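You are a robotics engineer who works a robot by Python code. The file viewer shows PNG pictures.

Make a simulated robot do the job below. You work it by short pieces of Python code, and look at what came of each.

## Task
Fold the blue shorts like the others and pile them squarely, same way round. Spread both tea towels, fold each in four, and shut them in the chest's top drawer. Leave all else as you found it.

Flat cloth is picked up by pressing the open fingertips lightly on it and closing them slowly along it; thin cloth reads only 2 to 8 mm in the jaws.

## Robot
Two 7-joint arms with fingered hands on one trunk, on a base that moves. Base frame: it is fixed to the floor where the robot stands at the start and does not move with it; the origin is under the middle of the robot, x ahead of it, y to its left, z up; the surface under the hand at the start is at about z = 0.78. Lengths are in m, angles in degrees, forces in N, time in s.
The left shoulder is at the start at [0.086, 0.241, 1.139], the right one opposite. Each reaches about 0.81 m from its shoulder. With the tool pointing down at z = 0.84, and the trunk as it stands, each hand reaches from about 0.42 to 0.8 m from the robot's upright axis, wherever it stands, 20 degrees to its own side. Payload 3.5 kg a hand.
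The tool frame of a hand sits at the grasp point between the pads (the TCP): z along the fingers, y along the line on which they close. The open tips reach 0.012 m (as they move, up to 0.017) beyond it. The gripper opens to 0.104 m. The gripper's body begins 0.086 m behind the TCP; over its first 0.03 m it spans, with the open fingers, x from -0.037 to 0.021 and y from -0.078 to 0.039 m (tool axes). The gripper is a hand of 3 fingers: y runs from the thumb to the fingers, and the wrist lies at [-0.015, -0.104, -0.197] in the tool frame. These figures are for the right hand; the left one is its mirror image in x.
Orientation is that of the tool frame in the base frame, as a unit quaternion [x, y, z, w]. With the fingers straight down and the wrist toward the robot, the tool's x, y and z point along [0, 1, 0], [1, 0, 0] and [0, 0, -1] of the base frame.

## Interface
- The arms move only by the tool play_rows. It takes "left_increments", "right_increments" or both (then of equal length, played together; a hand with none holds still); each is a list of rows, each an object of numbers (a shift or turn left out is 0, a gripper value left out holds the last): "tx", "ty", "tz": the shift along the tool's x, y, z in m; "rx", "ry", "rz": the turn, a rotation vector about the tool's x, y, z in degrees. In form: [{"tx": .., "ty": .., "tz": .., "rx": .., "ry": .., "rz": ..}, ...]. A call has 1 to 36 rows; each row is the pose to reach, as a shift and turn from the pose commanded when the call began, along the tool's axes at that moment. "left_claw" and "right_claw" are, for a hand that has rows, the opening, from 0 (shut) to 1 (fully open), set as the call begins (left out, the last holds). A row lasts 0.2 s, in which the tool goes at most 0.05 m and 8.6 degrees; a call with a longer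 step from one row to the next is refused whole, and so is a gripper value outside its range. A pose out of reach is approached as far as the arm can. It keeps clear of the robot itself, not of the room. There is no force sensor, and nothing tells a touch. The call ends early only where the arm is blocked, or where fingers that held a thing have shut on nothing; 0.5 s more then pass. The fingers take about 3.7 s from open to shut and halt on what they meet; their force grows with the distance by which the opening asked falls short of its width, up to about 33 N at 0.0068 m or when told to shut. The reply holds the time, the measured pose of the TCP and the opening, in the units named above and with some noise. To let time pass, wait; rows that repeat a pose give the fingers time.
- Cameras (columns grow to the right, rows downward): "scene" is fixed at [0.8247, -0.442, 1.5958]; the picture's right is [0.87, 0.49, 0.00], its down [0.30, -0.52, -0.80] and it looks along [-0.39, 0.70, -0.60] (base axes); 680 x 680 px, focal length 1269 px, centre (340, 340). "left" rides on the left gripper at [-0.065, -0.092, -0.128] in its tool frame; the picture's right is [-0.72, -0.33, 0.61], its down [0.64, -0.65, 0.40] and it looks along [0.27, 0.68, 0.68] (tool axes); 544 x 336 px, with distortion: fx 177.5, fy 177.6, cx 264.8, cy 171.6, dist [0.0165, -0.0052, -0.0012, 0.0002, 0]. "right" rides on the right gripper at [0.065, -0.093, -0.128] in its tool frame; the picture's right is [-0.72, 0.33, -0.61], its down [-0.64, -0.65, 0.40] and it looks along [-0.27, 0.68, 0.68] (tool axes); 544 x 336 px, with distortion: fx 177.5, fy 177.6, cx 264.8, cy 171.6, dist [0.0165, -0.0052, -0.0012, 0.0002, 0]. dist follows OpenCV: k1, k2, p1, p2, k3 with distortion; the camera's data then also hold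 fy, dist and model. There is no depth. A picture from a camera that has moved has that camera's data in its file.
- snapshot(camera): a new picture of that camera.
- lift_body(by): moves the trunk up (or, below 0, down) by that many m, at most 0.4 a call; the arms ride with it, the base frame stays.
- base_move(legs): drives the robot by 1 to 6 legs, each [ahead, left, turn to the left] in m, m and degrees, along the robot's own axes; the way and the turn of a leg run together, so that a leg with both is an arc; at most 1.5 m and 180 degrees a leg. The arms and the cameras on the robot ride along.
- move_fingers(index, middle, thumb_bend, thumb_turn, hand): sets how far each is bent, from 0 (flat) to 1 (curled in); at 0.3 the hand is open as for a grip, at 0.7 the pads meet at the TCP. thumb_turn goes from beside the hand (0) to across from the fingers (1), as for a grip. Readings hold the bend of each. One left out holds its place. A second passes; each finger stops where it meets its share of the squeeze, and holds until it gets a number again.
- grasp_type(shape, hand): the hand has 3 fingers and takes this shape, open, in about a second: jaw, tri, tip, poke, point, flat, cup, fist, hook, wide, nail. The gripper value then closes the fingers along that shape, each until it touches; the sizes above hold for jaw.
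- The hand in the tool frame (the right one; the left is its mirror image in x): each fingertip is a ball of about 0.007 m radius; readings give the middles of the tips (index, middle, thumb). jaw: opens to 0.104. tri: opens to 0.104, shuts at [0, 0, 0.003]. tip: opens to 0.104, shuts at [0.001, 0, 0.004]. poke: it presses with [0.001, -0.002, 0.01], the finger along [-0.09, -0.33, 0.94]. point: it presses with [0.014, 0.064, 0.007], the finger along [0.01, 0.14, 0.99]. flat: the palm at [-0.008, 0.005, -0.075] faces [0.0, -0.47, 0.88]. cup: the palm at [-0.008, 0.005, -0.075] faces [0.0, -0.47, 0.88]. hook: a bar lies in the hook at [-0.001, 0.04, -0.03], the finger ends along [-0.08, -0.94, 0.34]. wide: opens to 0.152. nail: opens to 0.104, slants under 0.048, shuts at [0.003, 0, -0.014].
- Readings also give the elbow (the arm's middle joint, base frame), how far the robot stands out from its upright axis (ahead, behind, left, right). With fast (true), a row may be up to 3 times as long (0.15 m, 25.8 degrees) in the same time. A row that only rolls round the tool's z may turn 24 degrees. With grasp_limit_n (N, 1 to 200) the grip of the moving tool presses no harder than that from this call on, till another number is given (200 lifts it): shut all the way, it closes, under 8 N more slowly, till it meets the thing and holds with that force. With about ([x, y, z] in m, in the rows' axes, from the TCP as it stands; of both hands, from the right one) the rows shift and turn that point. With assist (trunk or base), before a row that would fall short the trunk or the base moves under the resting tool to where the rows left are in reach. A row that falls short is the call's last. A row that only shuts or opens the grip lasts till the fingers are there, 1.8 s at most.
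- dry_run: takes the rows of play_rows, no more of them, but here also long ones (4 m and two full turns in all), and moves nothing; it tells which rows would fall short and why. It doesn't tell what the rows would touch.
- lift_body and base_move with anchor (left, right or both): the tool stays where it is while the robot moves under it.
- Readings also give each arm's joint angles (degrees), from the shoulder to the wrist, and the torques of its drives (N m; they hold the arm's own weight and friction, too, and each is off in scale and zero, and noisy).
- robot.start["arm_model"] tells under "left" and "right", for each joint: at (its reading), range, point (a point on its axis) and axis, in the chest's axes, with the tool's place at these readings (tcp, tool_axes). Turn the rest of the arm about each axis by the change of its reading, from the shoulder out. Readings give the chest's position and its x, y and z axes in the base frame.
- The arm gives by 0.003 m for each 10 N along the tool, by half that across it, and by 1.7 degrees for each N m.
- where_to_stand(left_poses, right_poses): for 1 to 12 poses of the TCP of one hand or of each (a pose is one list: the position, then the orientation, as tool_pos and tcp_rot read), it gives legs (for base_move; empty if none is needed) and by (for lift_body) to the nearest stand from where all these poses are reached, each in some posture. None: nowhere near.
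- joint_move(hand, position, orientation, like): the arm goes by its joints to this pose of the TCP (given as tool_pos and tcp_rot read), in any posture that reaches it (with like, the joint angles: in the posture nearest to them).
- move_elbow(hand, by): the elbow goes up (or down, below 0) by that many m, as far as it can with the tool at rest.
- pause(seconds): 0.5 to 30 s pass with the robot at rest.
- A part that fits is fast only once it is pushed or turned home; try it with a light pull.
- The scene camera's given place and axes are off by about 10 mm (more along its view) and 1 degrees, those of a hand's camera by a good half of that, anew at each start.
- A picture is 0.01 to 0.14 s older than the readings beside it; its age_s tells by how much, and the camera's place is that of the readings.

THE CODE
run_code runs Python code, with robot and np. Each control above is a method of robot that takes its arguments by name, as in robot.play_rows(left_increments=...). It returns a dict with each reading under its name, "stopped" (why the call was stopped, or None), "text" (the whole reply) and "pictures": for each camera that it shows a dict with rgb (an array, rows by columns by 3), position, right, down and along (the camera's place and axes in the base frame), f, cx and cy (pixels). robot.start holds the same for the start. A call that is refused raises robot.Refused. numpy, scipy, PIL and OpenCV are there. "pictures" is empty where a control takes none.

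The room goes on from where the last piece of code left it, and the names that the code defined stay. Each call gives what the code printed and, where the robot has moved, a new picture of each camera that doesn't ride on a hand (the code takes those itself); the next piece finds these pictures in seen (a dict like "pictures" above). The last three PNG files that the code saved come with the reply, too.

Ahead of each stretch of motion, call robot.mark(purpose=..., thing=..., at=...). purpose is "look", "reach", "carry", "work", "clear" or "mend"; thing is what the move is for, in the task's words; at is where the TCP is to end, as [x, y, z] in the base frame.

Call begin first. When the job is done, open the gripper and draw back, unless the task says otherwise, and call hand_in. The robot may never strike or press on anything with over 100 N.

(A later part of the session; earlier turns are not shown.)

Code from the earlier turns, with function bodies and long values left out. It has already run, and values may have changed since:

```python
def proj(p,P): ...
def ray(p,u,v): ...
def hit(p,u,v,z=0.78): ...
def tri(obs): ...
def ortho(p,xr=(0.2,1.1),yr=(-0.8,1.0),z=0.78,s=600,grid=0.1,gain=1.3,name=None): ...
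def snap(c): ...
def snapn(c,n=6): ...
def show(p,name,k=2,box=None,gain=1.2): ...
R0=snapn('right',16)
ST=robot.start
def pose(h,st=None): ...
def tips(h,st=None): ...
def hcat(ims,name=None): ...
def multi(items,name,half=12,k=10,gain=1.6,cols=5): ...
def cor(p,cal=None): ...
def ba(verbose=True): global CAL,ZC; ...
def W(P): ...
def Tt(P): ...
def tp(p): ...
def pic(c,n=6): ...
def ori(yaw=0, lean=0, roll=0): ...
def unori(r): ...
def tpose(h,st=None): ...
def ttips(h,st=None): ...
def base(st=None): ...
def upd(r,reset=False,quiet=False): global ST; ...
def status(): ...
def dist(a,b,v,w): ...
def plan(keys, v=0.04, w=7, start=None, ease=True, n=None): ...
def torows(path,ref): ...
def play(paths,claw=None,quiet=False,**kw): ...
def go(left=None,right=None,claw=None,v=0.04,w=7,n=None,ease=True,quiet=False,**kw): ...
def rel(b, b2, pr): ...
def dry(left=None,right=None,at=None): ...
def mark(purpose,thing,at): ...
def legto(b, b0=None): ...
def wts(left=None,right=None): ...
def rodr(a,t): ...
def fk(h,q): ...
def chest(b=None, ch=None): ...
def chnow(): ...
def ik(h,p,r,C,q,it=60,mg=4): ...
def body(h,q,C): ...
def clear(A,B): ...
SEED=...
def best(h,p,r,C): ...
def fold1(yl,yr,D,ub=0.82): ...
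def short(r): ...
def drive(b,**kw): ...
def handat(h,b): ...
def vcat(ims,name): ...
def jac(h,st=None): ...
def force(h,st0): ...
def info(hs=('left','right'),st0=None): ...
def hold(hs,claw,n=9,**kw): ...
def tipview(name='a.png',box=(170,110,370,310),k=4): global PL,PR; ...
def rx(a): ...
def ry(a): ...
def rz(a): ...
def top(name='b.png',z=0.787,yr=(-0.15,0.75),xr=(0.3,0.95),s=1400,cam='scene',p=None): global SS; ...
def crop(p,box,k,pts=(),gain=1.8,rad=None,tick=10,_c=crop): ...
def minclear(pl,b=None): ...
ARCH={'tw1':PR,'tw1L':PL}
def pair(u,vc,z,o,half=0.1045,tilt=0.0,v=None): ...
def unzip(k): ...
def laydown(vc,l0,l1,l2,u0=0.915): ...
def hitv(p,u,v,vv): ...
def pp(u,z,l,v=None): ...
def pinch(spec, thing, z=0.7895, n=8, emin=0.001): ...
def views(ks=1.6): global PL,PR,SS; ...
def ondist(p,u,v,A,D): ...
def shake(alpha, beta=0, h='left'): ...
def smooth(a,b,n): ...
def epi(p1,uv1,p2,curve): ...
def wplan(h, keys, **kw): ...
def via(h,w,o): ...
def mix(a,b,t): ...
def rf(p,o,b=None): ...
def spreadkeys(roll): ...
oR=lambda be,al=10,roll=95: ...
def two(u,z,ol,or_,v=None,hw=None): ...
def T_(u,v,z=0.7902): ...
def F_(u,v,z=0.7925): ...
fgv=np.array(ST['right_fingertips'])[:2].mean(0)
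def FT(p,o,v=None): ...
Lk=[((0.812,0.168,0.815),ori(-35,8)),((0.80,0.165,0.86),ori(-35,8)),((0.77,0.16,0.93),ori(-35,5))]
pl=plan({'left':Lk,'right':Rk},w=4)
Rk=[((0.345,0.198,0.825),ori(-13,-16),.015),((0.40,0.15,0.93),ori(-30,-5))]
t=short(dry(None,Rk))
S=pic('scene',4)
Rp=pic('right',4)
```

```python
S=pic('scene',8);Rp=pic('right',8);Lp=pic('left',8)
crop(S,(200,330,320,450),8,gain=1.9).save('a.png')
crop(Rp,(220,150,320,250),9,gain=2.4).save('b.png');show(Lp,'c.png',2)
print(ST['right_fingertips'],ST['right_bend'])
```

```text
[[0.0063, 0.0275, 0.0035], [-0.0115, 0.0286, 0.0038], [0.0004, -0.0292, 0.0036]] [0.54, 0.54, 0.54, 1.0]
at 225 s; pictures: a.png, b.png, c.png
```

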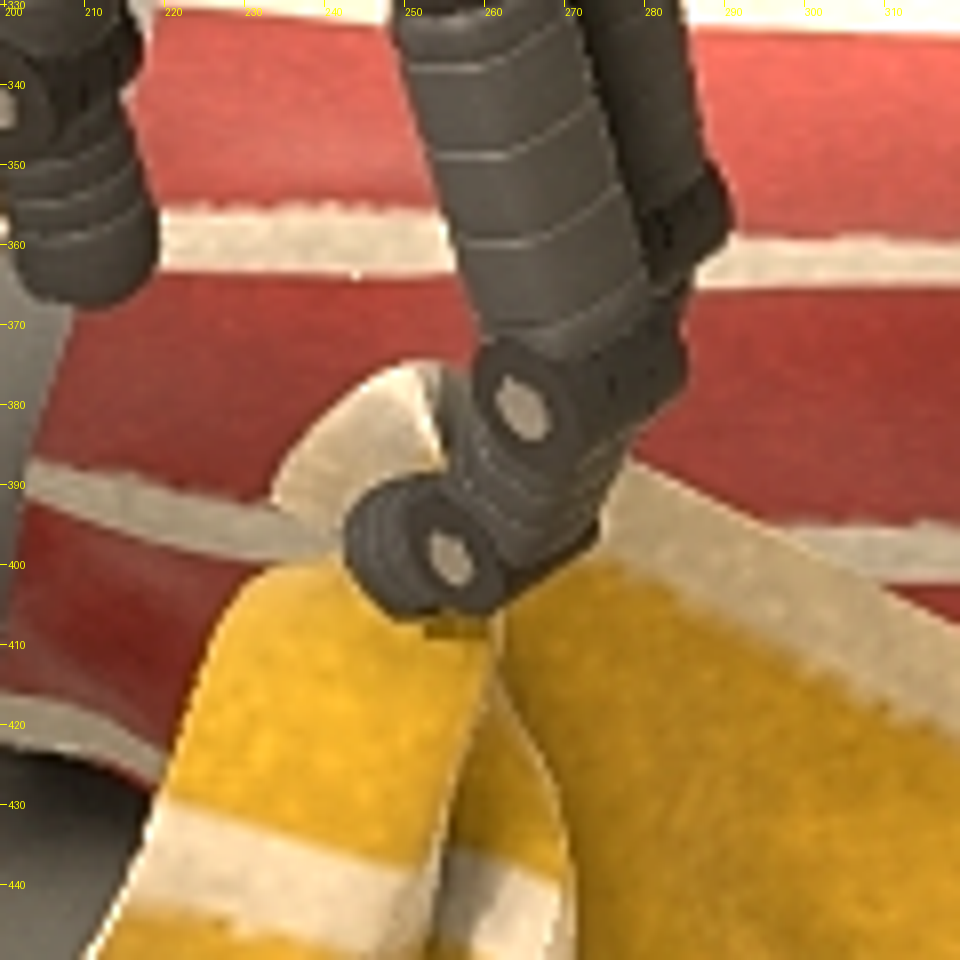

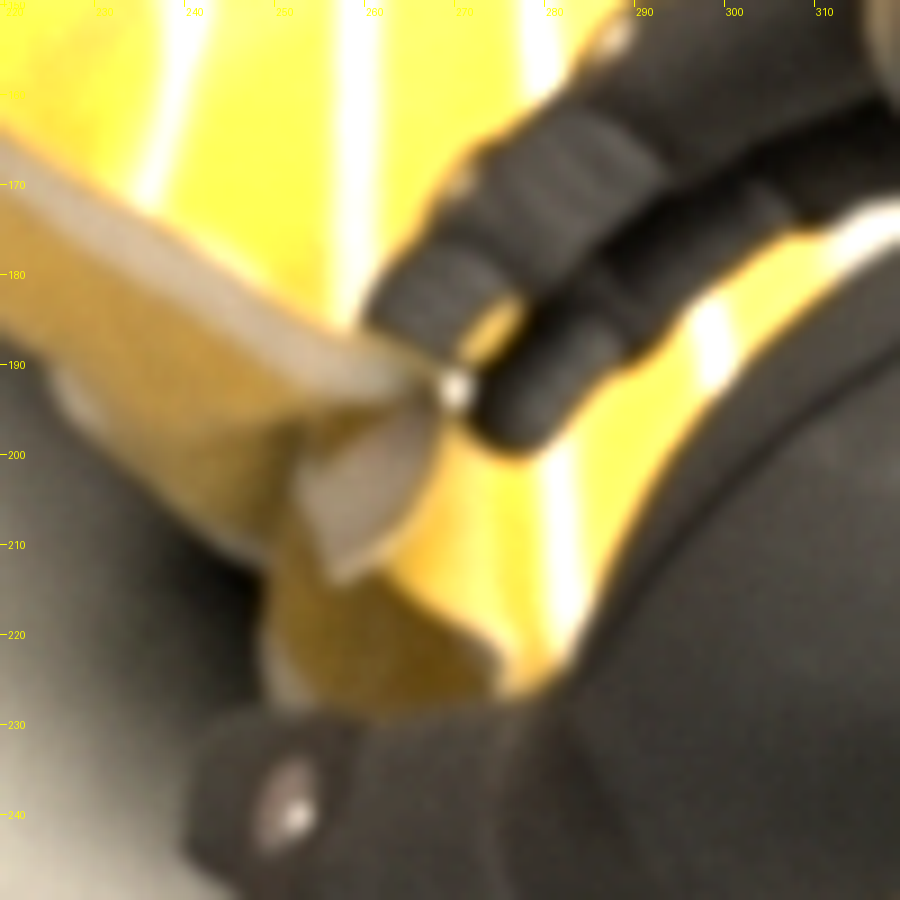

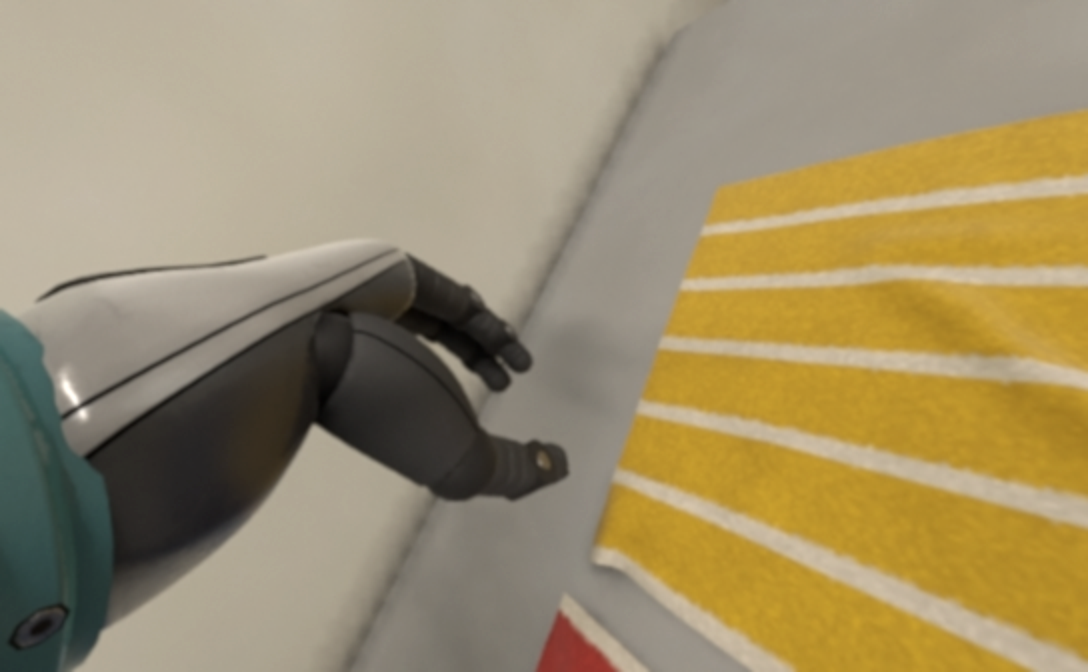

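```python
fgv=np.array(ST['right_fingertips'])[:2].mean(0)
Rk=[FT((0.385,0.175,0.86),ori(-20,-10)),FT((0.370,0.188,0.808),ori(-13,-12),.025)]
t=short(dry(None,Rk));print(t)
if t=='OK':
    mark('mend','yellow tea towel',Rk[-1][0]);go(None,Rk,quiet=True)
    r=robot.move_fingers(index=0.46,middle=0.69,hand='right');upd(r,quiet=True);print(ST['right_fingertips'],ST['right_bend'],ttips('right'))
    S=pic('scene',4);Rp=pic('right',4)
    crop(S,(120,400,350,660),4,gain=1.7).save('a.png')
    crop(Rp,(200,130,440,320),4,gain=1.8).save('b.png')
```

```text
OK
[[0.0066, 0.0377, 0.0041], [-0.0111, 0.0082, 0.0031], [0.0004, -0.0292, 0.0036]] [0.46, 0.69, 0.54, 1.0] [[0.3812 0.1953 0.8057]
 [0.3494 0.1844 0.8127]
 [0.3161 0.2037 0.8198]]
at 227 s; pictures: scene, a.png, b.png
```

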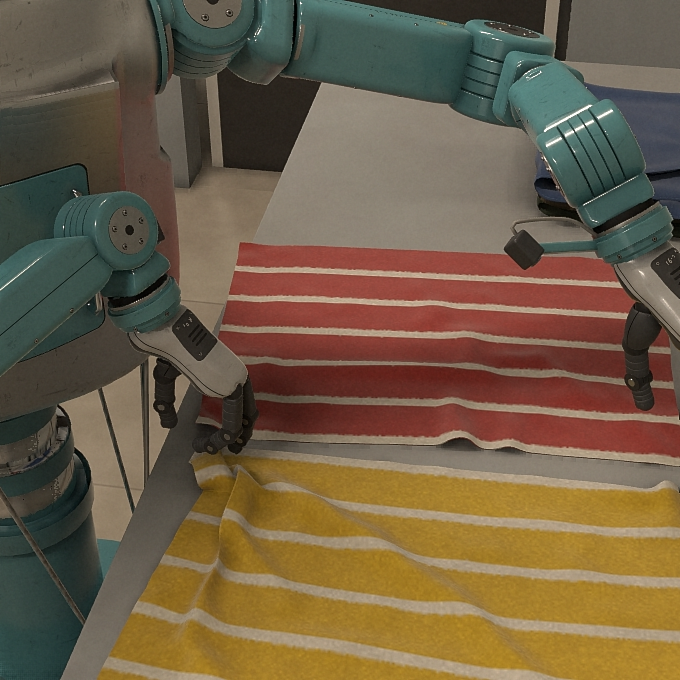

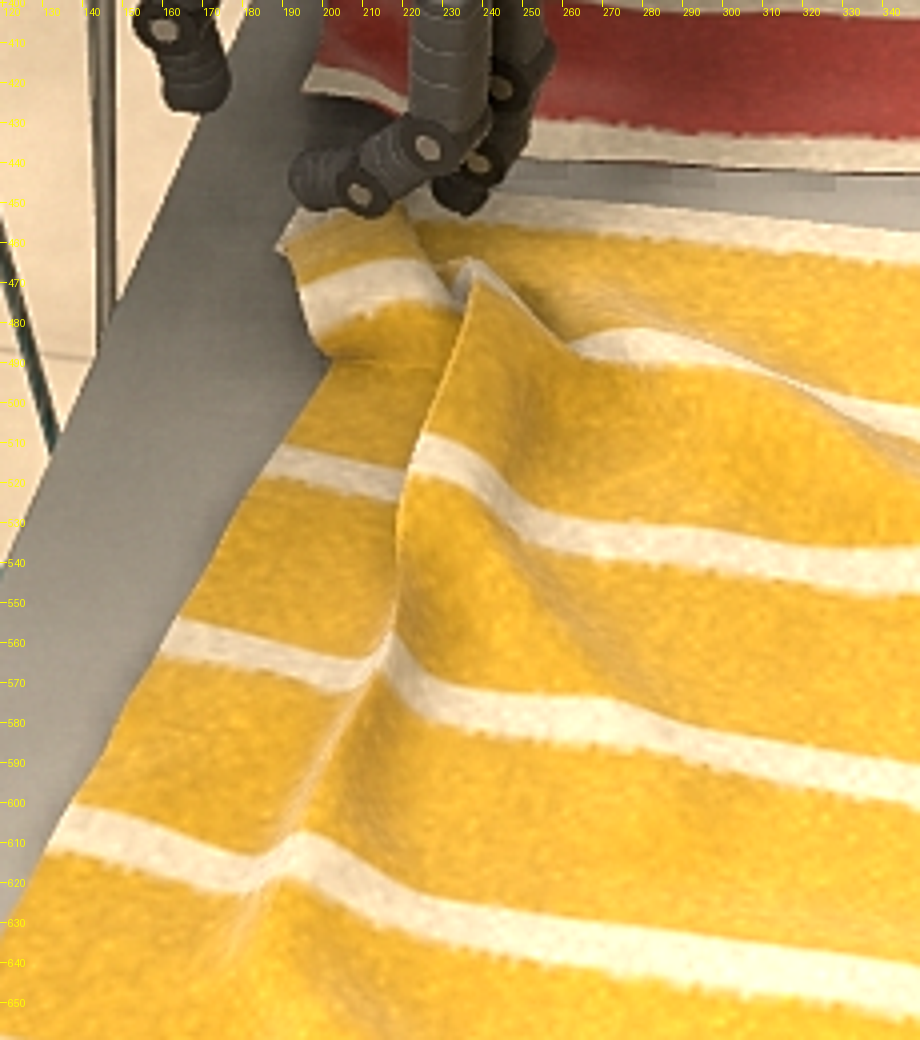

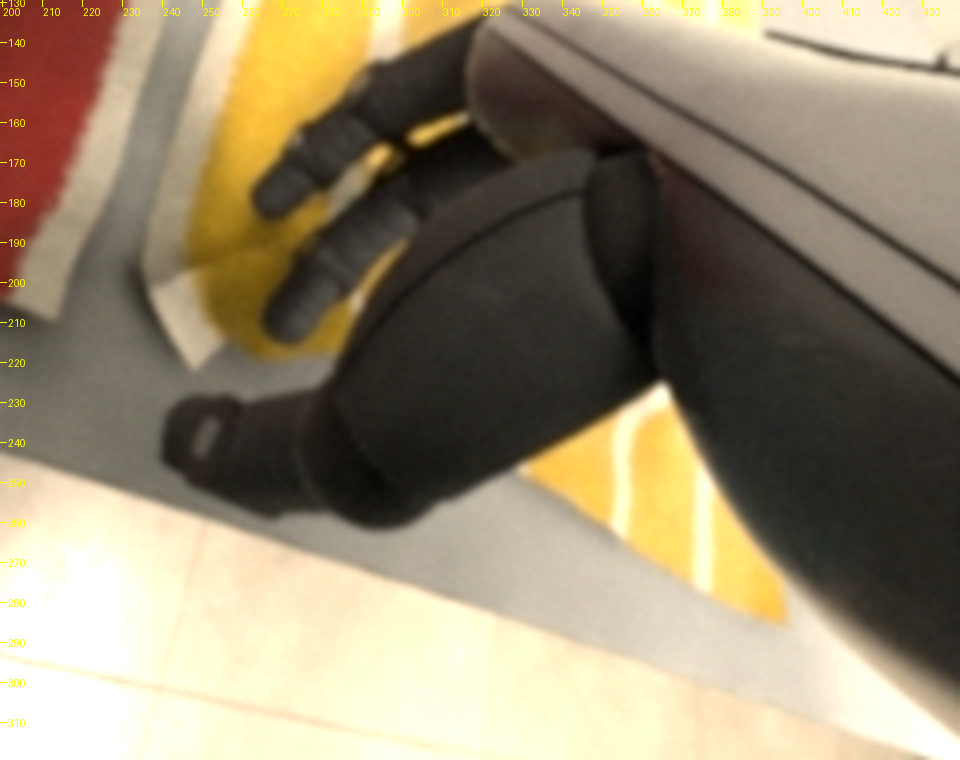

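```python
S=pic('scene',6);Rp=pic('right',6);Lp=pic('left',6)
a=top(None,p=S,yr=(-0.2,0.3),xr=(0.28,0.9),s=1000,z=0.783)
b=top(None,p=Lp,yr=(-0.2,0.3),xr=(0.28,0.9),s=1000,z=0.783)
c=top(None,p=Rp,yr=(-0.2,0.3),xr=(0.28,0.9),s=1000,z=0.783)
hcat([a,b,c],'a.png')
print(tri([(tp(S),236,465),(tp(Rp),288,178)]))
print(tri([(tp(S),189,461),(tp(Rp),249,222)]))
```

```text
(array([0.3913, 0.1695, 0.8056]), [array([ 2. , -0.8]), array([0.1, 1.7])])
(array([0.3353, 0.1906, 0.782 ]), [array([-1.2,  0.2]), array([ 0. , -1.1])])
at 227 s; pictures: a.png
```

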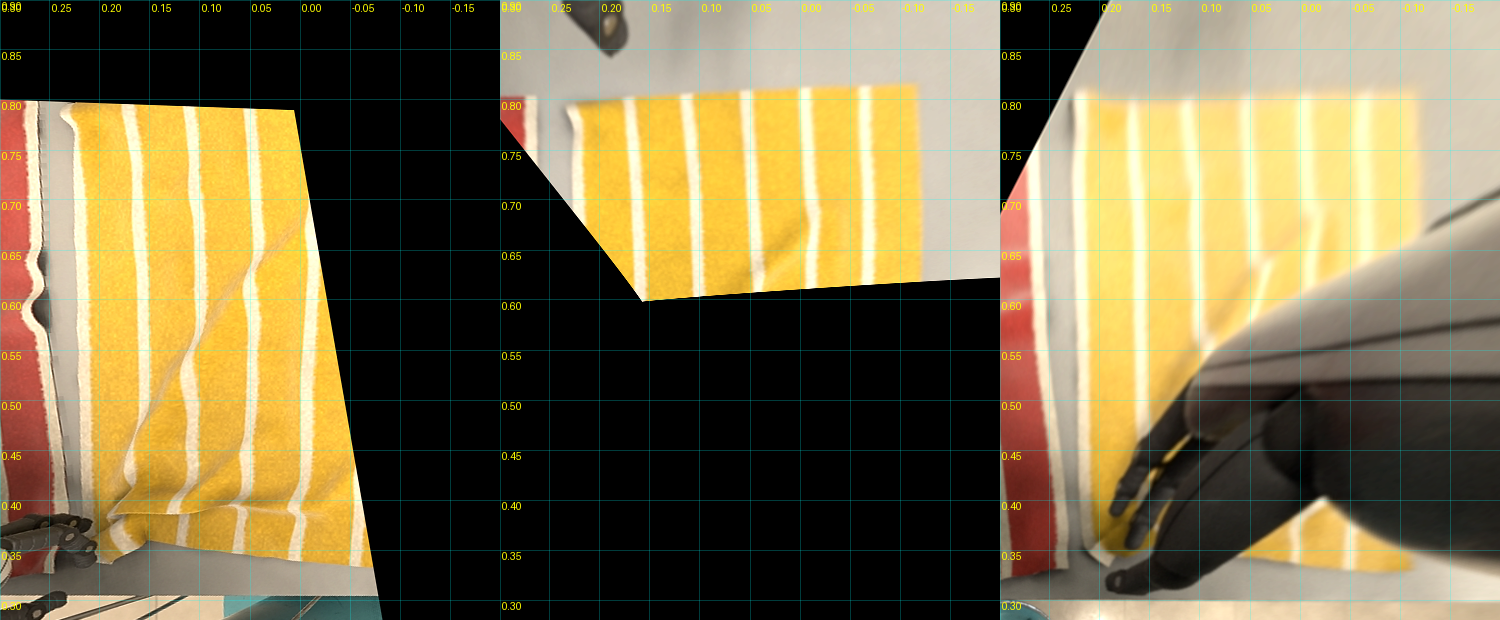

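```python
fgv=np.array([-0.0026,0.028,0.0037])
o1=ori(-20,-14)
Rk=[FT((0.366,0.16,0.818),ori(-17,-13),.02),FT((0.369,0.132,0.80),o1,.015),FT((0.369,0.13,0.7868),o1,.008)]
Rk2=[FT((0.340,0.135,0.7868),o1,.01)]
Rk3=[FT((0.338,0.135,0.805),o1,.012),FT((0.37,0.11,0.87),ori(-28,-8))]
t=short(dry(None,Rk+Rk2+Rk3));print(t)
if t=='OK':
    mark('work','yellow tea towel',Rk2[-1][0]);go(None,Rk,claw={'right':.4},quiet=True);info(['right'])
    go(None,Rk2,quiet=True);info(['right'])
    mark('clear','yellow tea towel',Rk3[-1][0]);go(None,Rk3,quiet=True)
    S=pic('scene',4);Rp=pic('right',4)
    crop(S,(100,400,350,680),3,gain=1.7).save('a.png')
    show(Rp,'b.png',2);top('c.png',p=S,yr=(-0.25,0.75),xr=(0.25,0.95),s=1000)
```

```text
OK
  right cmdz 0.7972 err [1.7 0.1 1.9] w 0.0415 tips [[27.2, 3.6], [28.6, 3.5], [-29.2, 3.6]] low [0.7822 0.782  0.7955] F 
  right cmdz 0.7972 err [ 2.1 -0.5  2.5] w 0.041 tips [[28.0, 4.8], [28.6, 3.5], [-29.2, 3.6]] low [0.7815 0.7827 0.796 ] F
at 232 s; pictures: scene, a.png, b.png, c.png
```

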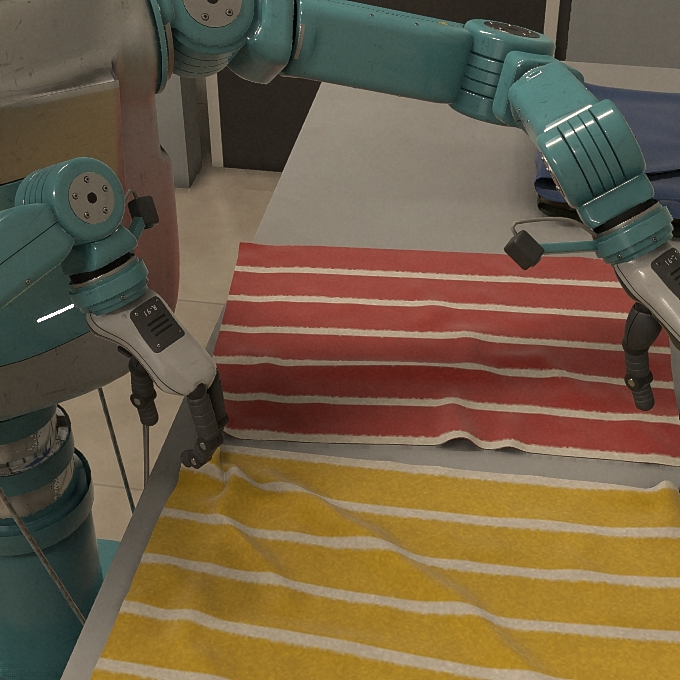

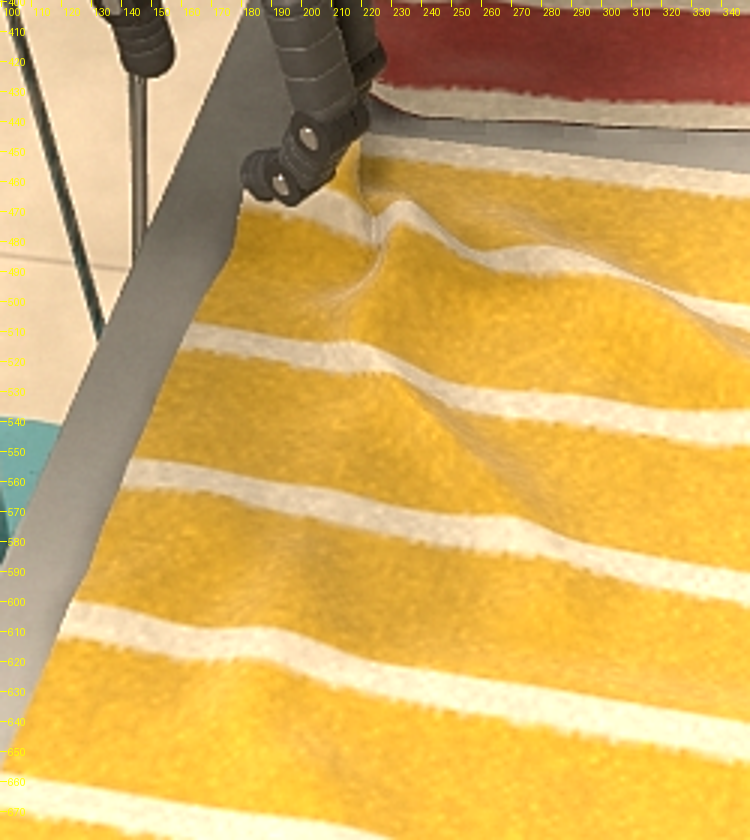

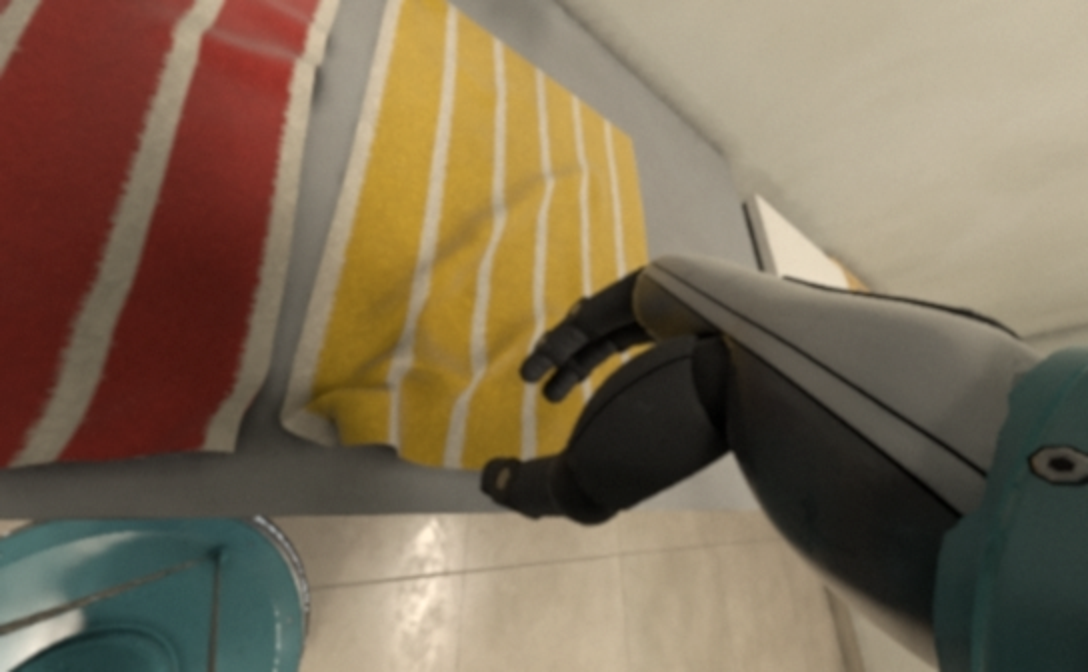

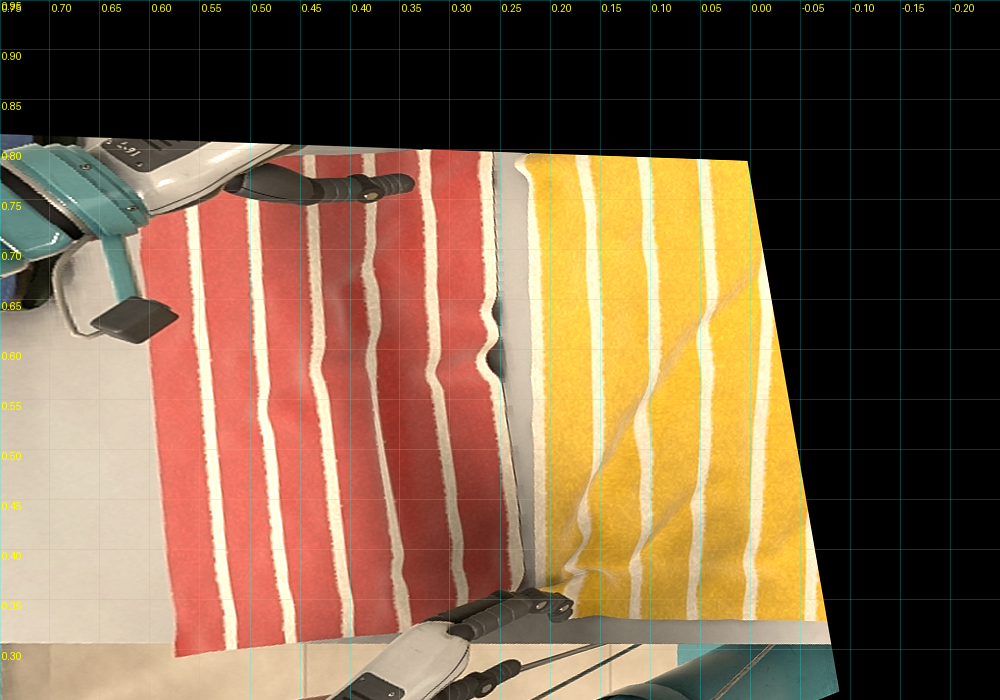

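```python
print(list(ARCH))
ims=[]
for k,p in [('R0',R0),('r1R',ARCH['r1R']),('chest1',ARCH['chest1']),('chest2',ARCH['chest2']),('y1R',ARCH['y1R']),('y2R',ARCH['y2R'])]:
    print(k,p.get('cam'),tp(p)['position'])
    ims.append(crop(p,(0,0,544,336),1,gain=1.3,tick=50))
vcat([hcat(ims[:2]),hcat(ims[2:4]),hcat(ims[4:])],'a.png')
```

```text
['tw1', 'tw1L', 'tw2', 'tw2L', 'pileL', 'pileR', 'r1L', 'r1R', 'chest1', 'chest2', 'y0R', 'y0L', 'y1R', 'y1L', 'y2R', 'y2L', 'yh_R']
R0 right [ 0.3304 -0.0159  1.1317]
r1R right [ 0.375  -0.0744  1.1195]
chest1 right [0.6675 0.3269 1.4063]
chest2 right [0.4633 0.34   1.1851]
y1R right [ 0.6491 -0.1028  1.0529]
y2R right [ 0.4262 -0.0276  1.1055]
at 232 s; pictures: a.png
```

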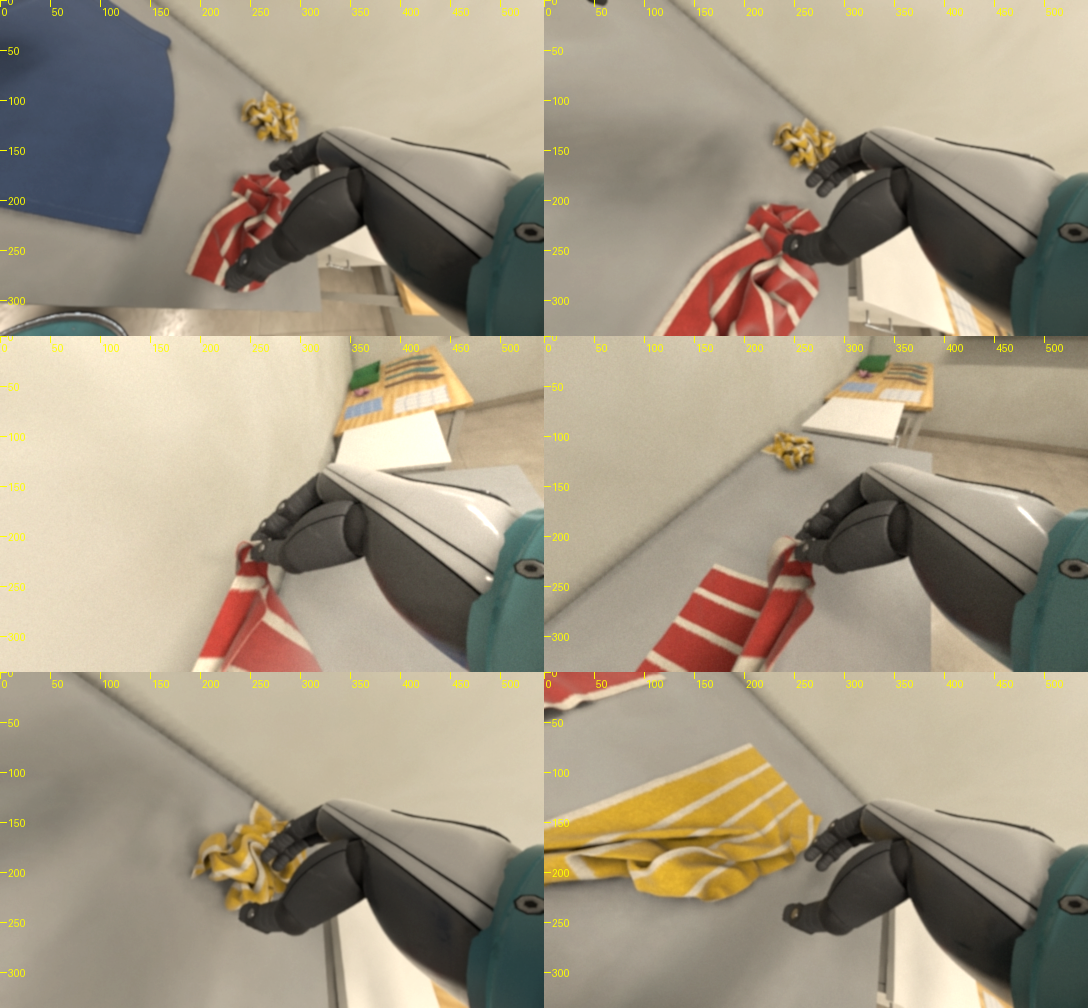

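```python
a=crop(R0,(300,220,430,330),5,gain=1.3);b=crop(ARCH['r1R'],(290,226,450,336),5,gain=1.3)
hcat([a,b],'a.png')
a=crop(ARCH['chest1'],(320,40,490,150),4,gain=1.0);b=crop(ARCH['chest2'],(240,30,410,140),4,gain=1.2)
hcat([a,b],'b.png')
```

```text
at 232 s; pictures: a.png, b.png
```

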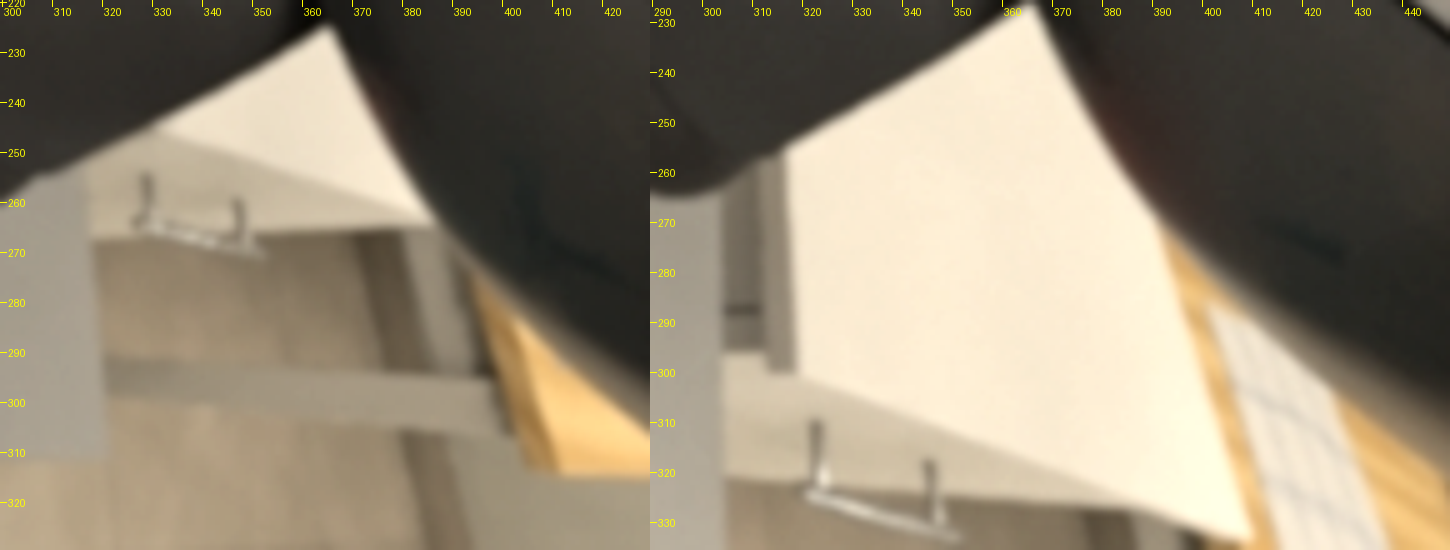

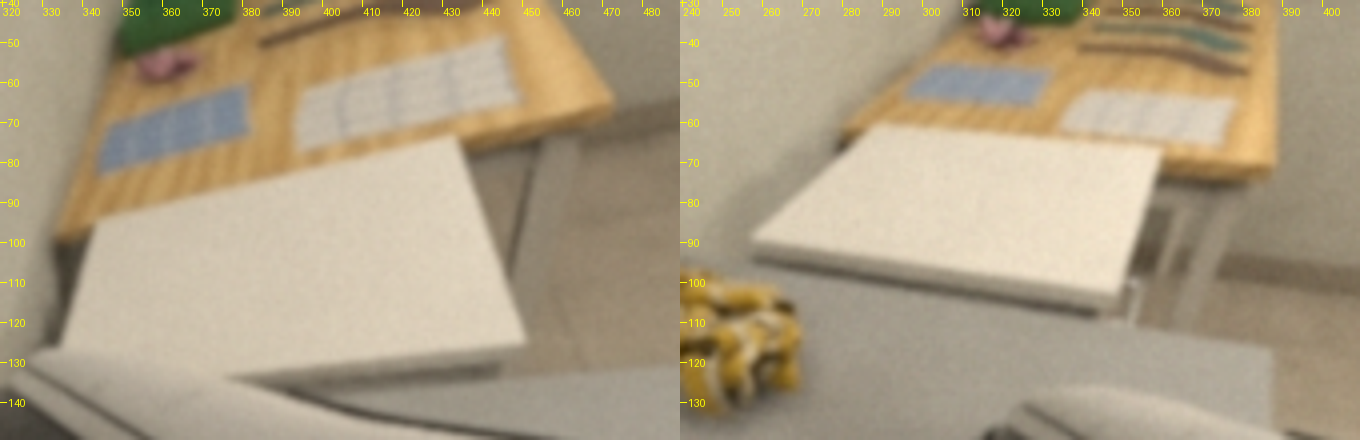

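```python
A,B,C1,C2=tp(R0),tp(ARCH['r1R']),tp(ARCH['chest1']),tp(ARCH['chest2'])
print('front-left',tri([(B,319.5,300.5),(C1,451,125),(C2,349,103)]))
print('front-right',tri([(B,411,334.5),(C1,434,73.5),(C2,360,66.5)]))
print('back-right',tri([(C1,343.5,94.5),(C2,288.5,60.5)]))
print('post1 root',tri([(A,329,254.5),(B,323,310)]));print('post2 root',tri([(A,347.5,259.5),(B,345.5,317.5)]))
print('bar end1',tri([(A,326.5,264),(B,321,324)]));print('bar end2',tri([(A,353,271),(B,352,333.5)]))
print('bottom edge of front', [hit(A,x,y,z).round(3) for x,y in ((320,267.5),(380,265.5)) for z in (0.5,0.55,0.6,0.65)])
```

```text
front-left (array([ 0.4606, -0.5107,  0.7909]), [array([ 0.1, -0.4]), array([ 0.2, -0.2]), array([0. , 0.3])])
front-right (array([ 0.4584, -1.0011,  0.7943]), [array([-0.9, -1.4]), array([ 0. , -0.5]), array([0.6, 0.2])])
back-right (array([ 0.924 , -1.0051,  0.7961]), [array([ 0.1, -0.1]), array([-0.1,  0.1])])
post1 root (array([ 0.4683, -0.684 ,  0.6707]), [array([0.1, 0.1]), array([-0.1, -0.1])])
post2 root (array([ 0.467 , -0.8044,  0.6749]), [array([-0.1, -0. ]), array([0.1, 0. ])])
bar end1 (array([ 0.4336, -0.6809,  0.659 ]), [array([0.7, 0.4]), array([-0.9, -0.6])])
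bar end2 (array([ 0.4297, -0.8534,  0.6622]), [array([-0.2, -0.1]), array([0.2, 0.1])])
bottom edge of front [array([ 0.447, -0.842,  0.5  ]), array([ 0.438, -0.777,  0.55 ]), array([ 0.428, -0.711,  0.6  ]), array([ 0.419, -0.646,  0.65 ]), array([ 0.537, -1.513,  0.5  ]), array([ 0.521, -1.394,  0.55 ]), array([ 0.505, -1.276,  0.6  ]), array([ 0.488, -1.157,  0.65 ])]
at 232 s; pictures: none, as the robot has not moved
```

```python
def dv(a): return np.array([np.cos(np.radians(a)),np.sin(np.radians(a)),0.])
def two(c,z,yaw,half,lean=1,v=None,dyaw=0):
    c=np.array([c[0],c[1],z],float);d=dv(yaw+90)*half
    return ((c+d,ori(yaw+dyaw,lean))+((v,) if v else ()),(c-d,ori(yaw-dyaw,lean))+((v,) if v else ()))
def foldkeys(c0,y0,half,L,q,y1,leanE=25,zE=0.806,leanT=15):
    c0=np.array([c0[0],c0[1],0.]);q=np.array([q[0],q[1],0.]);s=q+dv(y1)*(L+0.015);zt=0.78+L+0.035
    return [two(c0,0.78+0.35*L,y0,half,3),two(c0*.7+s*.3,0.78+0.85*L,y0*.75+y1*.25,half,8),two(s,zt,y1,half,leanT),
            two(q+dv(y1)*L*.8,0.78+L*.88,y1,half,leanT+2),two(q+dv(y1)*L*.36,0.78+L*.45,y1,half,(leanT+leanE)/2),two(q,zE,y1,half,leanE)]
def test(b,y1,c,c0=(0.552,0.425),y0=4):
    c=np.array([c[0],c[1],0.]);q=c-dv(y1)*0.1225;y2=y1+(90 if y1<y0 else -90)
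    k=[two(c0,0.88,y0,.15),two(c0,0.79,y0,.15)]+foldkeys(c0,y0,.15,.245,q,y1)+[two(q,0.86,y1,.15,15),two(c,0.88,(y1+y2)/2,.14),two(c,0.85,y2,.1035),two(c,0.792,y2,.1035)]
    k+=foldkeys(c,y2,.1035,.175,(0.46,0.40),y0)
    K=unzip(k);return short(dry(K['left'],K['right'],at=b))
for b in [(0.0,0.45,4),(-0.03,0.43,4)]:
    for y1 in (-41,49):
        try: print(b,y1,test(b,y1,(0.56,0.47)))
        except Exception as e: print(b,y1,str(e)[:200])
```

```text
(0.0, 0.45, 4) -41 l row 5 (row 5: the arm is stretched; short by 0.017 m and 3.0 degrees; the last pose is in reach with the trunk moved by 0.05 m; w || r row 11, 12, 13, 17, 18 (row 11: joint 7 at its end (1 is at the shoulder); short by 0.003 m and 1.0 degrees; another posture of t
(0.0, 0.45, 4) 49 l row 8 (row 8: joint 2, 6, 7 at its end (1 is at the shoulder); short by 0.022 m and 1.0 degrees; the last pose is in reach with t || r row 5, 6, 7, 8, 17, 18 (row 5: joint 7 at its end (1 is at the shoulder); short by 0.067 m and 11.0 degrees; another posture of t
(-0.03, 0.43, 4) -41 l row 5, 6 (row 5: the arm is stretched; short by 0.042 m and 8.0 degrees; the last pose is in reach with the trunk moved by 0.1 m; || r row 11, 12, 13, 18 (row 11: joint 7 at its end (1 is at the shoulder); short by 0.01 m and 4.0 degrees; another posture of the ar
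(-0.03, 0.43, 4) 49 r row 5, 6, 7, 8, 9, 18 (row 5: joint 7 at its end (1 is at the shoulder); short by 0.087 m and 14.0 degrees; another posture of th
at 232 s; pictures: scene
```

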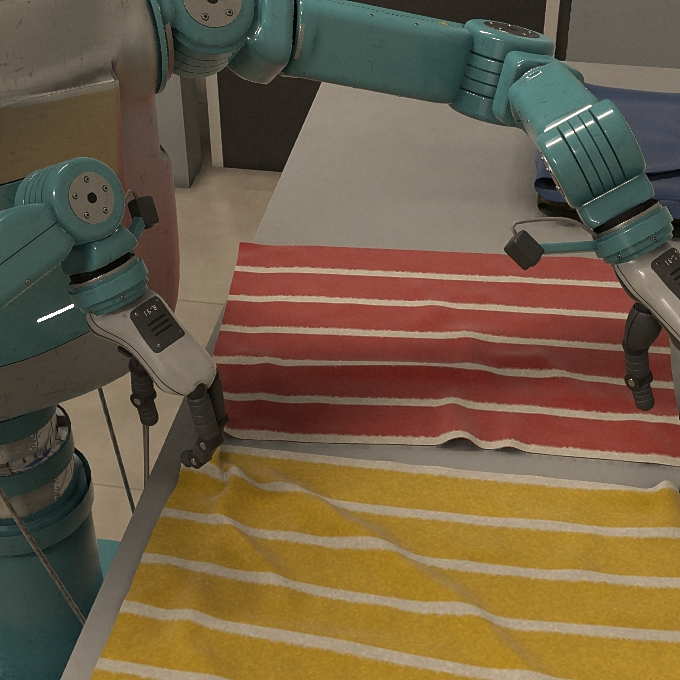

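```python
def seq(y1,c,c0=(0.552,0.425),y0=4,qf=(0.46,0.40)):
    c=np.array([c[0],c[1],0.]);q=c-dv(y1)*0.1225;y2=y1+(90 if y1<y0 else -90)
    k=[two(c0,0.88,y0,.15),two(c0,0.79,y0,.15)]+foldkeys(c0,y0,.15,.245,q,y1)+[two(q,0.86,y1,.15,15),two(c,0.88,(y1+y2)/2,.14),two(c,0.85,y2,.1035),two(c,0.792,y2,.1035)]
    k+=foldkeys(c,y2,.1035,.175,qf,y0)
    return unzip(k)
def trace(h,keys,b,q):
    C=chest(b)
    for i,k in enumerate(keys):
        q,e=ik(h,k[0],k[1],C,q);B=body(h,q,C)
        print(i+1,np.round(q).astype(int),round(e,3),'elb',np.round(B[0][1],2))
print(SEED)
b=(0.03,0.45,4);K=seq(-41,(0.56,0.47))
print('right now');trace('right',K['right'],b,ST['right_joint angles'])
print('right mirrored');trace('right',K['right'],b,[50,60,31,103,-48,-71,-44])
print('left');trace('left',K['left'],b,ST['left_joint angles'])
```

```text
{'left': [[-17.7, 50.3, 51, 136.4, 65.4, -88.4, 12.4], [40, 50, 60, 70, 80, -50, 30], [116.9, 9.2, 90.4, 120.6, 109.5, -97, 69.7]], 'right': [[-17.7, 50.3, -51, 136.4, -65.4, 88.4, -12.4], [40, 50, -60, 70, -80, 50, -30], [116.9, 9.2, -90.4, 120.6, -109.5, 97, -69.7]]}
right now
1 [  86   55  -86  123 -137   74 -107] 0.0 elb [ 0.34 -0.    1.09]
2 [  76   53  -92  116 -151   66 -102] 0.0 elb [0.34 0.01 1.05]
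3 [  84   56  -88  123 -143   73 -104] 0.0 elb [ 0.34 -0.    1.08]
4 [  97   55  -79  128 -132   92  -99] 0.0 elb [0.35 0.   1.13]
5 [ 127   35 -103  119 -114  111  -61] 0.0 elb [0.38 0.08 1.25]
6 [ 126   23 -112  126 -110  111  -39] 0.0 elb [0.41 0.14 1.25]
7 [ 116   -5 -122  124 -103  111   -8] 0.0 elb [0.42 0.29 1.2 ]
8 [ 102  -19 -128  113 -105  111    1] 0.032 elb [0.4  0.36 1.13]
9 [ 110  -17 -118  118  -97  111    0] 0.0 elb [0.41 0.35 1.17]
10 [ 130   29 -139  119 -130   50  -72] 0.0 elb [0.39 0.1  1.25]
11 [ 117   22 -136   86  -79   16 -165] 0.0 elb [0.42 0.14 1.2 ]
12 [ 111   19 -140   81  -83   10 -162] 0.0 elb [0.43 0.16 1.17]
13 [ 118   22 -139   87  -83   11 -160] 0.0 elb [0.42 0.14 1.2 ]
14 [ 131   28 -141   97 -106   15 -127] 0.0 elb [0.39 0.11 1.26]
15 [ 135   37 -131  111 -130   51  -86] 0.0 elb [0.37 0.07 1.26]
16 [ 129   40 -134  124 -148   60  -71] 0.0 elb [0.37 0.05 1.24]
17 [ 123   31 -143  135 -160   76  -51] 0.023 elb [0.4  0.09 1.22]
18 [ 109   17 -143  138 -160  101  -37] 0.055 elb [0.43 0.16 1.16]
right mirrored
1 [  33  -18    9  123  -15 -103  -18] 0.0 elb [0.26 0.32 0.88]
2 [ 22 -18  10 116 -11 -86 -17] 0.0 elb [0.21 0.31 0.86]
3 [ 29 -19   9 123 -14 -98 -18] 0.0 elb [0.25 0.32 0.87]
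4 [  46  -19    7  129  -31 -111  -16] 0.007 elb [0.32 0.32 0.92]
5 [  52  -19  -11  120  -60 -111   13] 0.025 elb [0.33 0.33 0.94]
6 [  34  -19  -26  128  -66 -111   23] 0.017 elb [0.26 0.34 0.89]
7 [  12  -17  -49  124  -77 -110   47] 0.0 elb [0.15 0.33 0.86]
8 [   1  -14  -62  107  -83 -109   73] 0.0 elb [0.09 0.31 0.85]
9 [   1  -19  -60  120  -82 -111   58] 0.009 elb [0.09 0.34 0.86]
10 [  33  -11   -6  119  -13 -103    0] 0.0 elb [0.27 0.29 0.88]
11 [ 47  -6  -5  86  21 -92 -31] 0.0 elb [0.34 0.26 0.92]
12 [ 43  -5  -6  81  21 -83 -35] 0.0 elb [0.32 0.26 0.9 ]
13 [ 45  -6  -5  87  22 -89 -32] 0.0 elb [0.33 0.26 0.91]
14 [ 50  -5  -1  97  18 -97 -22] 0.0 elb [0.35 0.26 0.93]
15 [ 50  -7  -3 111  -7 -98   0] 0.0 elb [0.34 0.27 0.93]
16 [ 34  -6  -5 124  -8 -93   0] 0.0 elb [0.28 0.26 0.87]
17 [  8  -5  -8 136  -9 -77   2] 0.0 elb [0.15 0.24 0.84]
18 [-15  -2  -9 139 -12 -52   6] 0.0 elb [0.03 0.22 0.86]
left
1 [  61   25  -57  116   24 -101   62] 0.0 elb [0.32 0.82 0.97]
2 [ 52  26 -63 109  15 -88  64] 0.0 elb [0.29 0.82 0.94]
3 [ 59  26 -59 117  20 -98  63] 0.0 elb [0.31 0.82 0.96]
4 [ 74  21 -51 107  33 -95  48] 0.0 elb [0.36 0.8  1.03]
5 [ 97  -1 -46  36  65 -61 -18] 0.0 elb [0.4  0.69 1.14]
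6 [ 79  16 -47  71  61 -61  -6] 0.0 elb [0.38 0.78 1.05]
7 [ 56  36 -44  97  60 -50  -5] 0.0 elb [0.29 0.87 0.97]
8 [ 36  50 -41 104  69 -29 -18] 0.0 elb [0.19 0.92 0.96]
9 [ 46  49 -41 109  64 -50  -5] 0.0 elb [0.23 0.92 0.98]
10 [  54   26  -47  117   22 -100   53] 0.0 elb [0.3  0.82 0.95]
11 [  94   10 -102  108   57 -111  142] 0.0 elb [0.4  0.74 1.1 ]
12 [  89    9 -107  103   51 -106  144] 0.0 elb [0.39 0.73 1.07]
13 [  94    8 -104  107   56 -111  144] 0.0 elb [0.4  0.73 1.1 ]
14 [ 106   10 -101  108   58 -109  129] 0.0 elb [0.4  0.74 1.16]
15 [ 113   17 -102   98   47  -75   91] 0.0 elb [0.39 0.78 1.19]
16 [ 108   18 -107  110   37  -81  104] 0.0 elb [0.39 0.78 1.17]
17 [  99   14 -116  121   22  -94  119] 0.0 elb [0.4  0.76 1.12]
18 [  89    7 -126  124   10 -109  130] 0.0 elb [0.39 0.73 1.06]
at 232 s; pictures: none, as the robot has not moved
```

```python
import itertools
ql=np.array(ST['left_joint angles']);xl,Rl,Pl,_=fk('left',ql);Mi=np.diag([1,-1,1.])
res=[]
for sg in itertools.product([1,-1],repeat=4):
    s=np.array([1,1,sg[0],1,sg[1],sg[2],sg[3]]);x,Rr,Pr,_=fk('right',ql*s)
    res.append((round(float(np.linalg.norm(x-Mi@xl)+np.linalg.norm(Rr[:,2]-Mi@Rl[:,2])+np.linalg.norm(Rr[:,1]-Mi@Rl[:,1])),3),s.tolist()))
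print(sorted(res)[:3]);MS=np.array(sorted(res)[0][1])
print('right mirrored');trace('right',K['right'],b,ql*MS)
```

```text
[(0.001, [1, 1, 1, 1, 1, 1, 1]), (1.991, [1, 1, 1, 1, 1, 1, -1]), (2.364, [1, 1, -1, 1, 1, 1, 1])]
right mirrored
1 [ 54  46 -46 123  34 -90  54] 0.0 elb [0.32 0.03 0.99]
2 [ 44  45 -51 116  23 -77  56] 0.0 elb [0.29 0.03 0.96]
3 [ 51  47 -47 123  30 -86  55] 0.0 elb [0.31 0.02 0.98]
4 [  65   43  -41  128   34 -109   62] 0.0 elb [0.35 0.04 1.02]
5 [ 129   35 -105  119   67 -110  120] 0.0 elb [0.38 0.08 1.26]
6 [ 126   23 -112  126   70 -111  141] 0.0 elb [0.41 0.14 1.25]
7 [ 116   -3 -120  123   76 -111  168] 0.01 elb [0.43 0.28 1.2 ]
8 [ 101  -19 -126  106   74 -111  168] 0.05 elb [0.4  0.36 1.12]
9 [ 109  -14 -116  114   81 -111  168] 0.033 elb [0.41 0.33 1.17]
10 [ 126   33 -134  119   49  -55  104] 0.0 elb [0.39 0.09 1.23]
11 [ 117   22 -136   86  101  -16   15] 0.0 elb [0.42 0.14 1.2 ]
12 [ 111   19 -140   81   97  -10   18] 0.0 elb [0.43 0.16 1.17]
13 [ 118   22 -139   87   97  -11   20] 0.0 elb [0.42 0.14 1.2 ]
14 [ 131   28 -141   97   74  -15   53] 0.0 elb [0.39 0.11 1.26]
15 [ 135   37 -131  111   50  -51   94] 0.0 elb [0.37 0.07 1.27]
16 [ 129   40 -134  124   32  -60  109] 0.0 elb [0.37 0.05 1.24]
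17 [ 114   41 -139  136    9  -78  123] 0.0 elb [0.39 0.05 1.18]
18 [  96   38 -143  139  -12  -96  129] 0.0 elb [0.39 0.06 1.1 ]
at 232 s; pictures: none, as the robot has not moved
```

```python
def two(c,z,yaw,half,lean=1,v=None,dy=(0,0),dl=(0,0)):
    c=np.array([c[0],c[1],z],float);d=dv(yaw+90)*half
    return ((c+d,ori(yaw+dy[0],lean+dl[0]))+((v,) if v else ()),(c-d,ori(yaw+dy[1],lean+dl[1]))+((v,) if v else ()))
def foldkeys(c0,y0,half,L,q,y1,leanE=22,zE=0.806,leanT=12,dy0=(0,0),dy1=(0,0),dlT=(0,0),dlE=(0,0)):
    c0=np.array([c0[0],c0[1],0.]);q=np.array([q[0],q[1],0.]);s=q+dv(y1)*(L+0.015);zt=0.78+L+0.035
    dy0,dy1,dlT,dlE=map(lambda x:np.array(x,float),(dy0,dy1,dlT,dlE))
    return [two(c0,0.78+0.35*L,y0,half,3,dy=dy0),two(c0*.7+s*.3,0.78+0.85*L,y0*.75+y1*.25,half,7,dy=dy0*.75+dy1*.25,dl=dlT*.4),two(s,zt,y1,half,leanT,dy=dy1,dl=dlT),
            two(q+dv(y1)*L*.8,0.78+L*.88,y1,half,leanT+2,dy=dy1,dl=dlT*.8+dlE*.2),two(q+dv(y1)*L*.36,0.78+L*.45,y1,half,(leanT+leanE)/2,dy=dy1,dl=dlT*.4+dlE*.6),two(q,zE,y1,half,leanE,dy=dy1,dl=dlE)]
def seq(y1,c,c0=(0.552,0.425),y0=4,qf=(0.50,0.40),dy1=(0,12),dy2=(-10,-12),yf=None):
    c=np.array([c[0],c[1],0.]);q=c-dv(y1)*0.1225;y2=y1+90
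    k=[two(c0,0.88,y0,.15),two(c0,0.79,y0,.15)]+foldkeys(c0,y0,.15,.245,q,y1,dy1=dy1,dlT=(15,-5),dlE=(0,-5))+[two(q,0.86,y1,.15,15,dy=dy1),two(c,0.88,(y1+y2)/2,.14),two(c,0.85,y2,.1035,dy=dy2),two(c,0.792,y2,.1035,dy=dy2)]
    k+=foldkeys(c,y2,.1035,.175,qf,y0 if yf is None else yf,dy0=dy2)
    return unzip(k)
for b in [(0.03,0.45,4),(0.02,0.47,6),(0.0,0.47,4)]:
    for qf in [(0.50,0.40),(0.55,0.42)]:
        K=seq(-41,(0.56,0.47),qf=qf);print(b,qf,short(dry(K['left'],K['right'],at=b)))
```

```text
(0.03, 0.45, 4) (0.5, 0.4) r row 8, 9, 10, 18 (row 8: the arm would meet the robot's body; short by 0.089 m and 3.0 degrees; another posture of the arm reache
(0.03, 0.45, 4) (0.55, 0.42) r row 8, 9, 10, 18 (row 8: the arm would meet the robot's body; short by 0.089 m and 3.0 degrees; another posture of the arm reache
(0.02, 0.47, 6) (0.5, 0.4) r row 8, 9, 10, 18 (row 8: the arm would meet the robot's body; short by 0.074 m and 3.0 degrees; another posture of the arm reache
(0.02, 0.47, 6) (0.55, 0.42) r row 8, 9, 10, 18 (row 8: the arm would meet the robot's body; short by 0.074 m and 3.0 degrees; another posture of the arm reache
(0.0, 0.47, 4) (0.5, 0.4) r row 8, 9, 18 (row 8: the arm would meet the robot's body; short by 0.038 m and 2.0 degrees; another posture of the arm reaches th
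(0.0, 0.47, 4) (0.55, 0.42) r row 8, 9, 18 (row 8: the arm would meet the robot's body; short by 0.038 m and 2.0 degrees; another posture of the arm reaches th
at 232 s; pictures: scene
```

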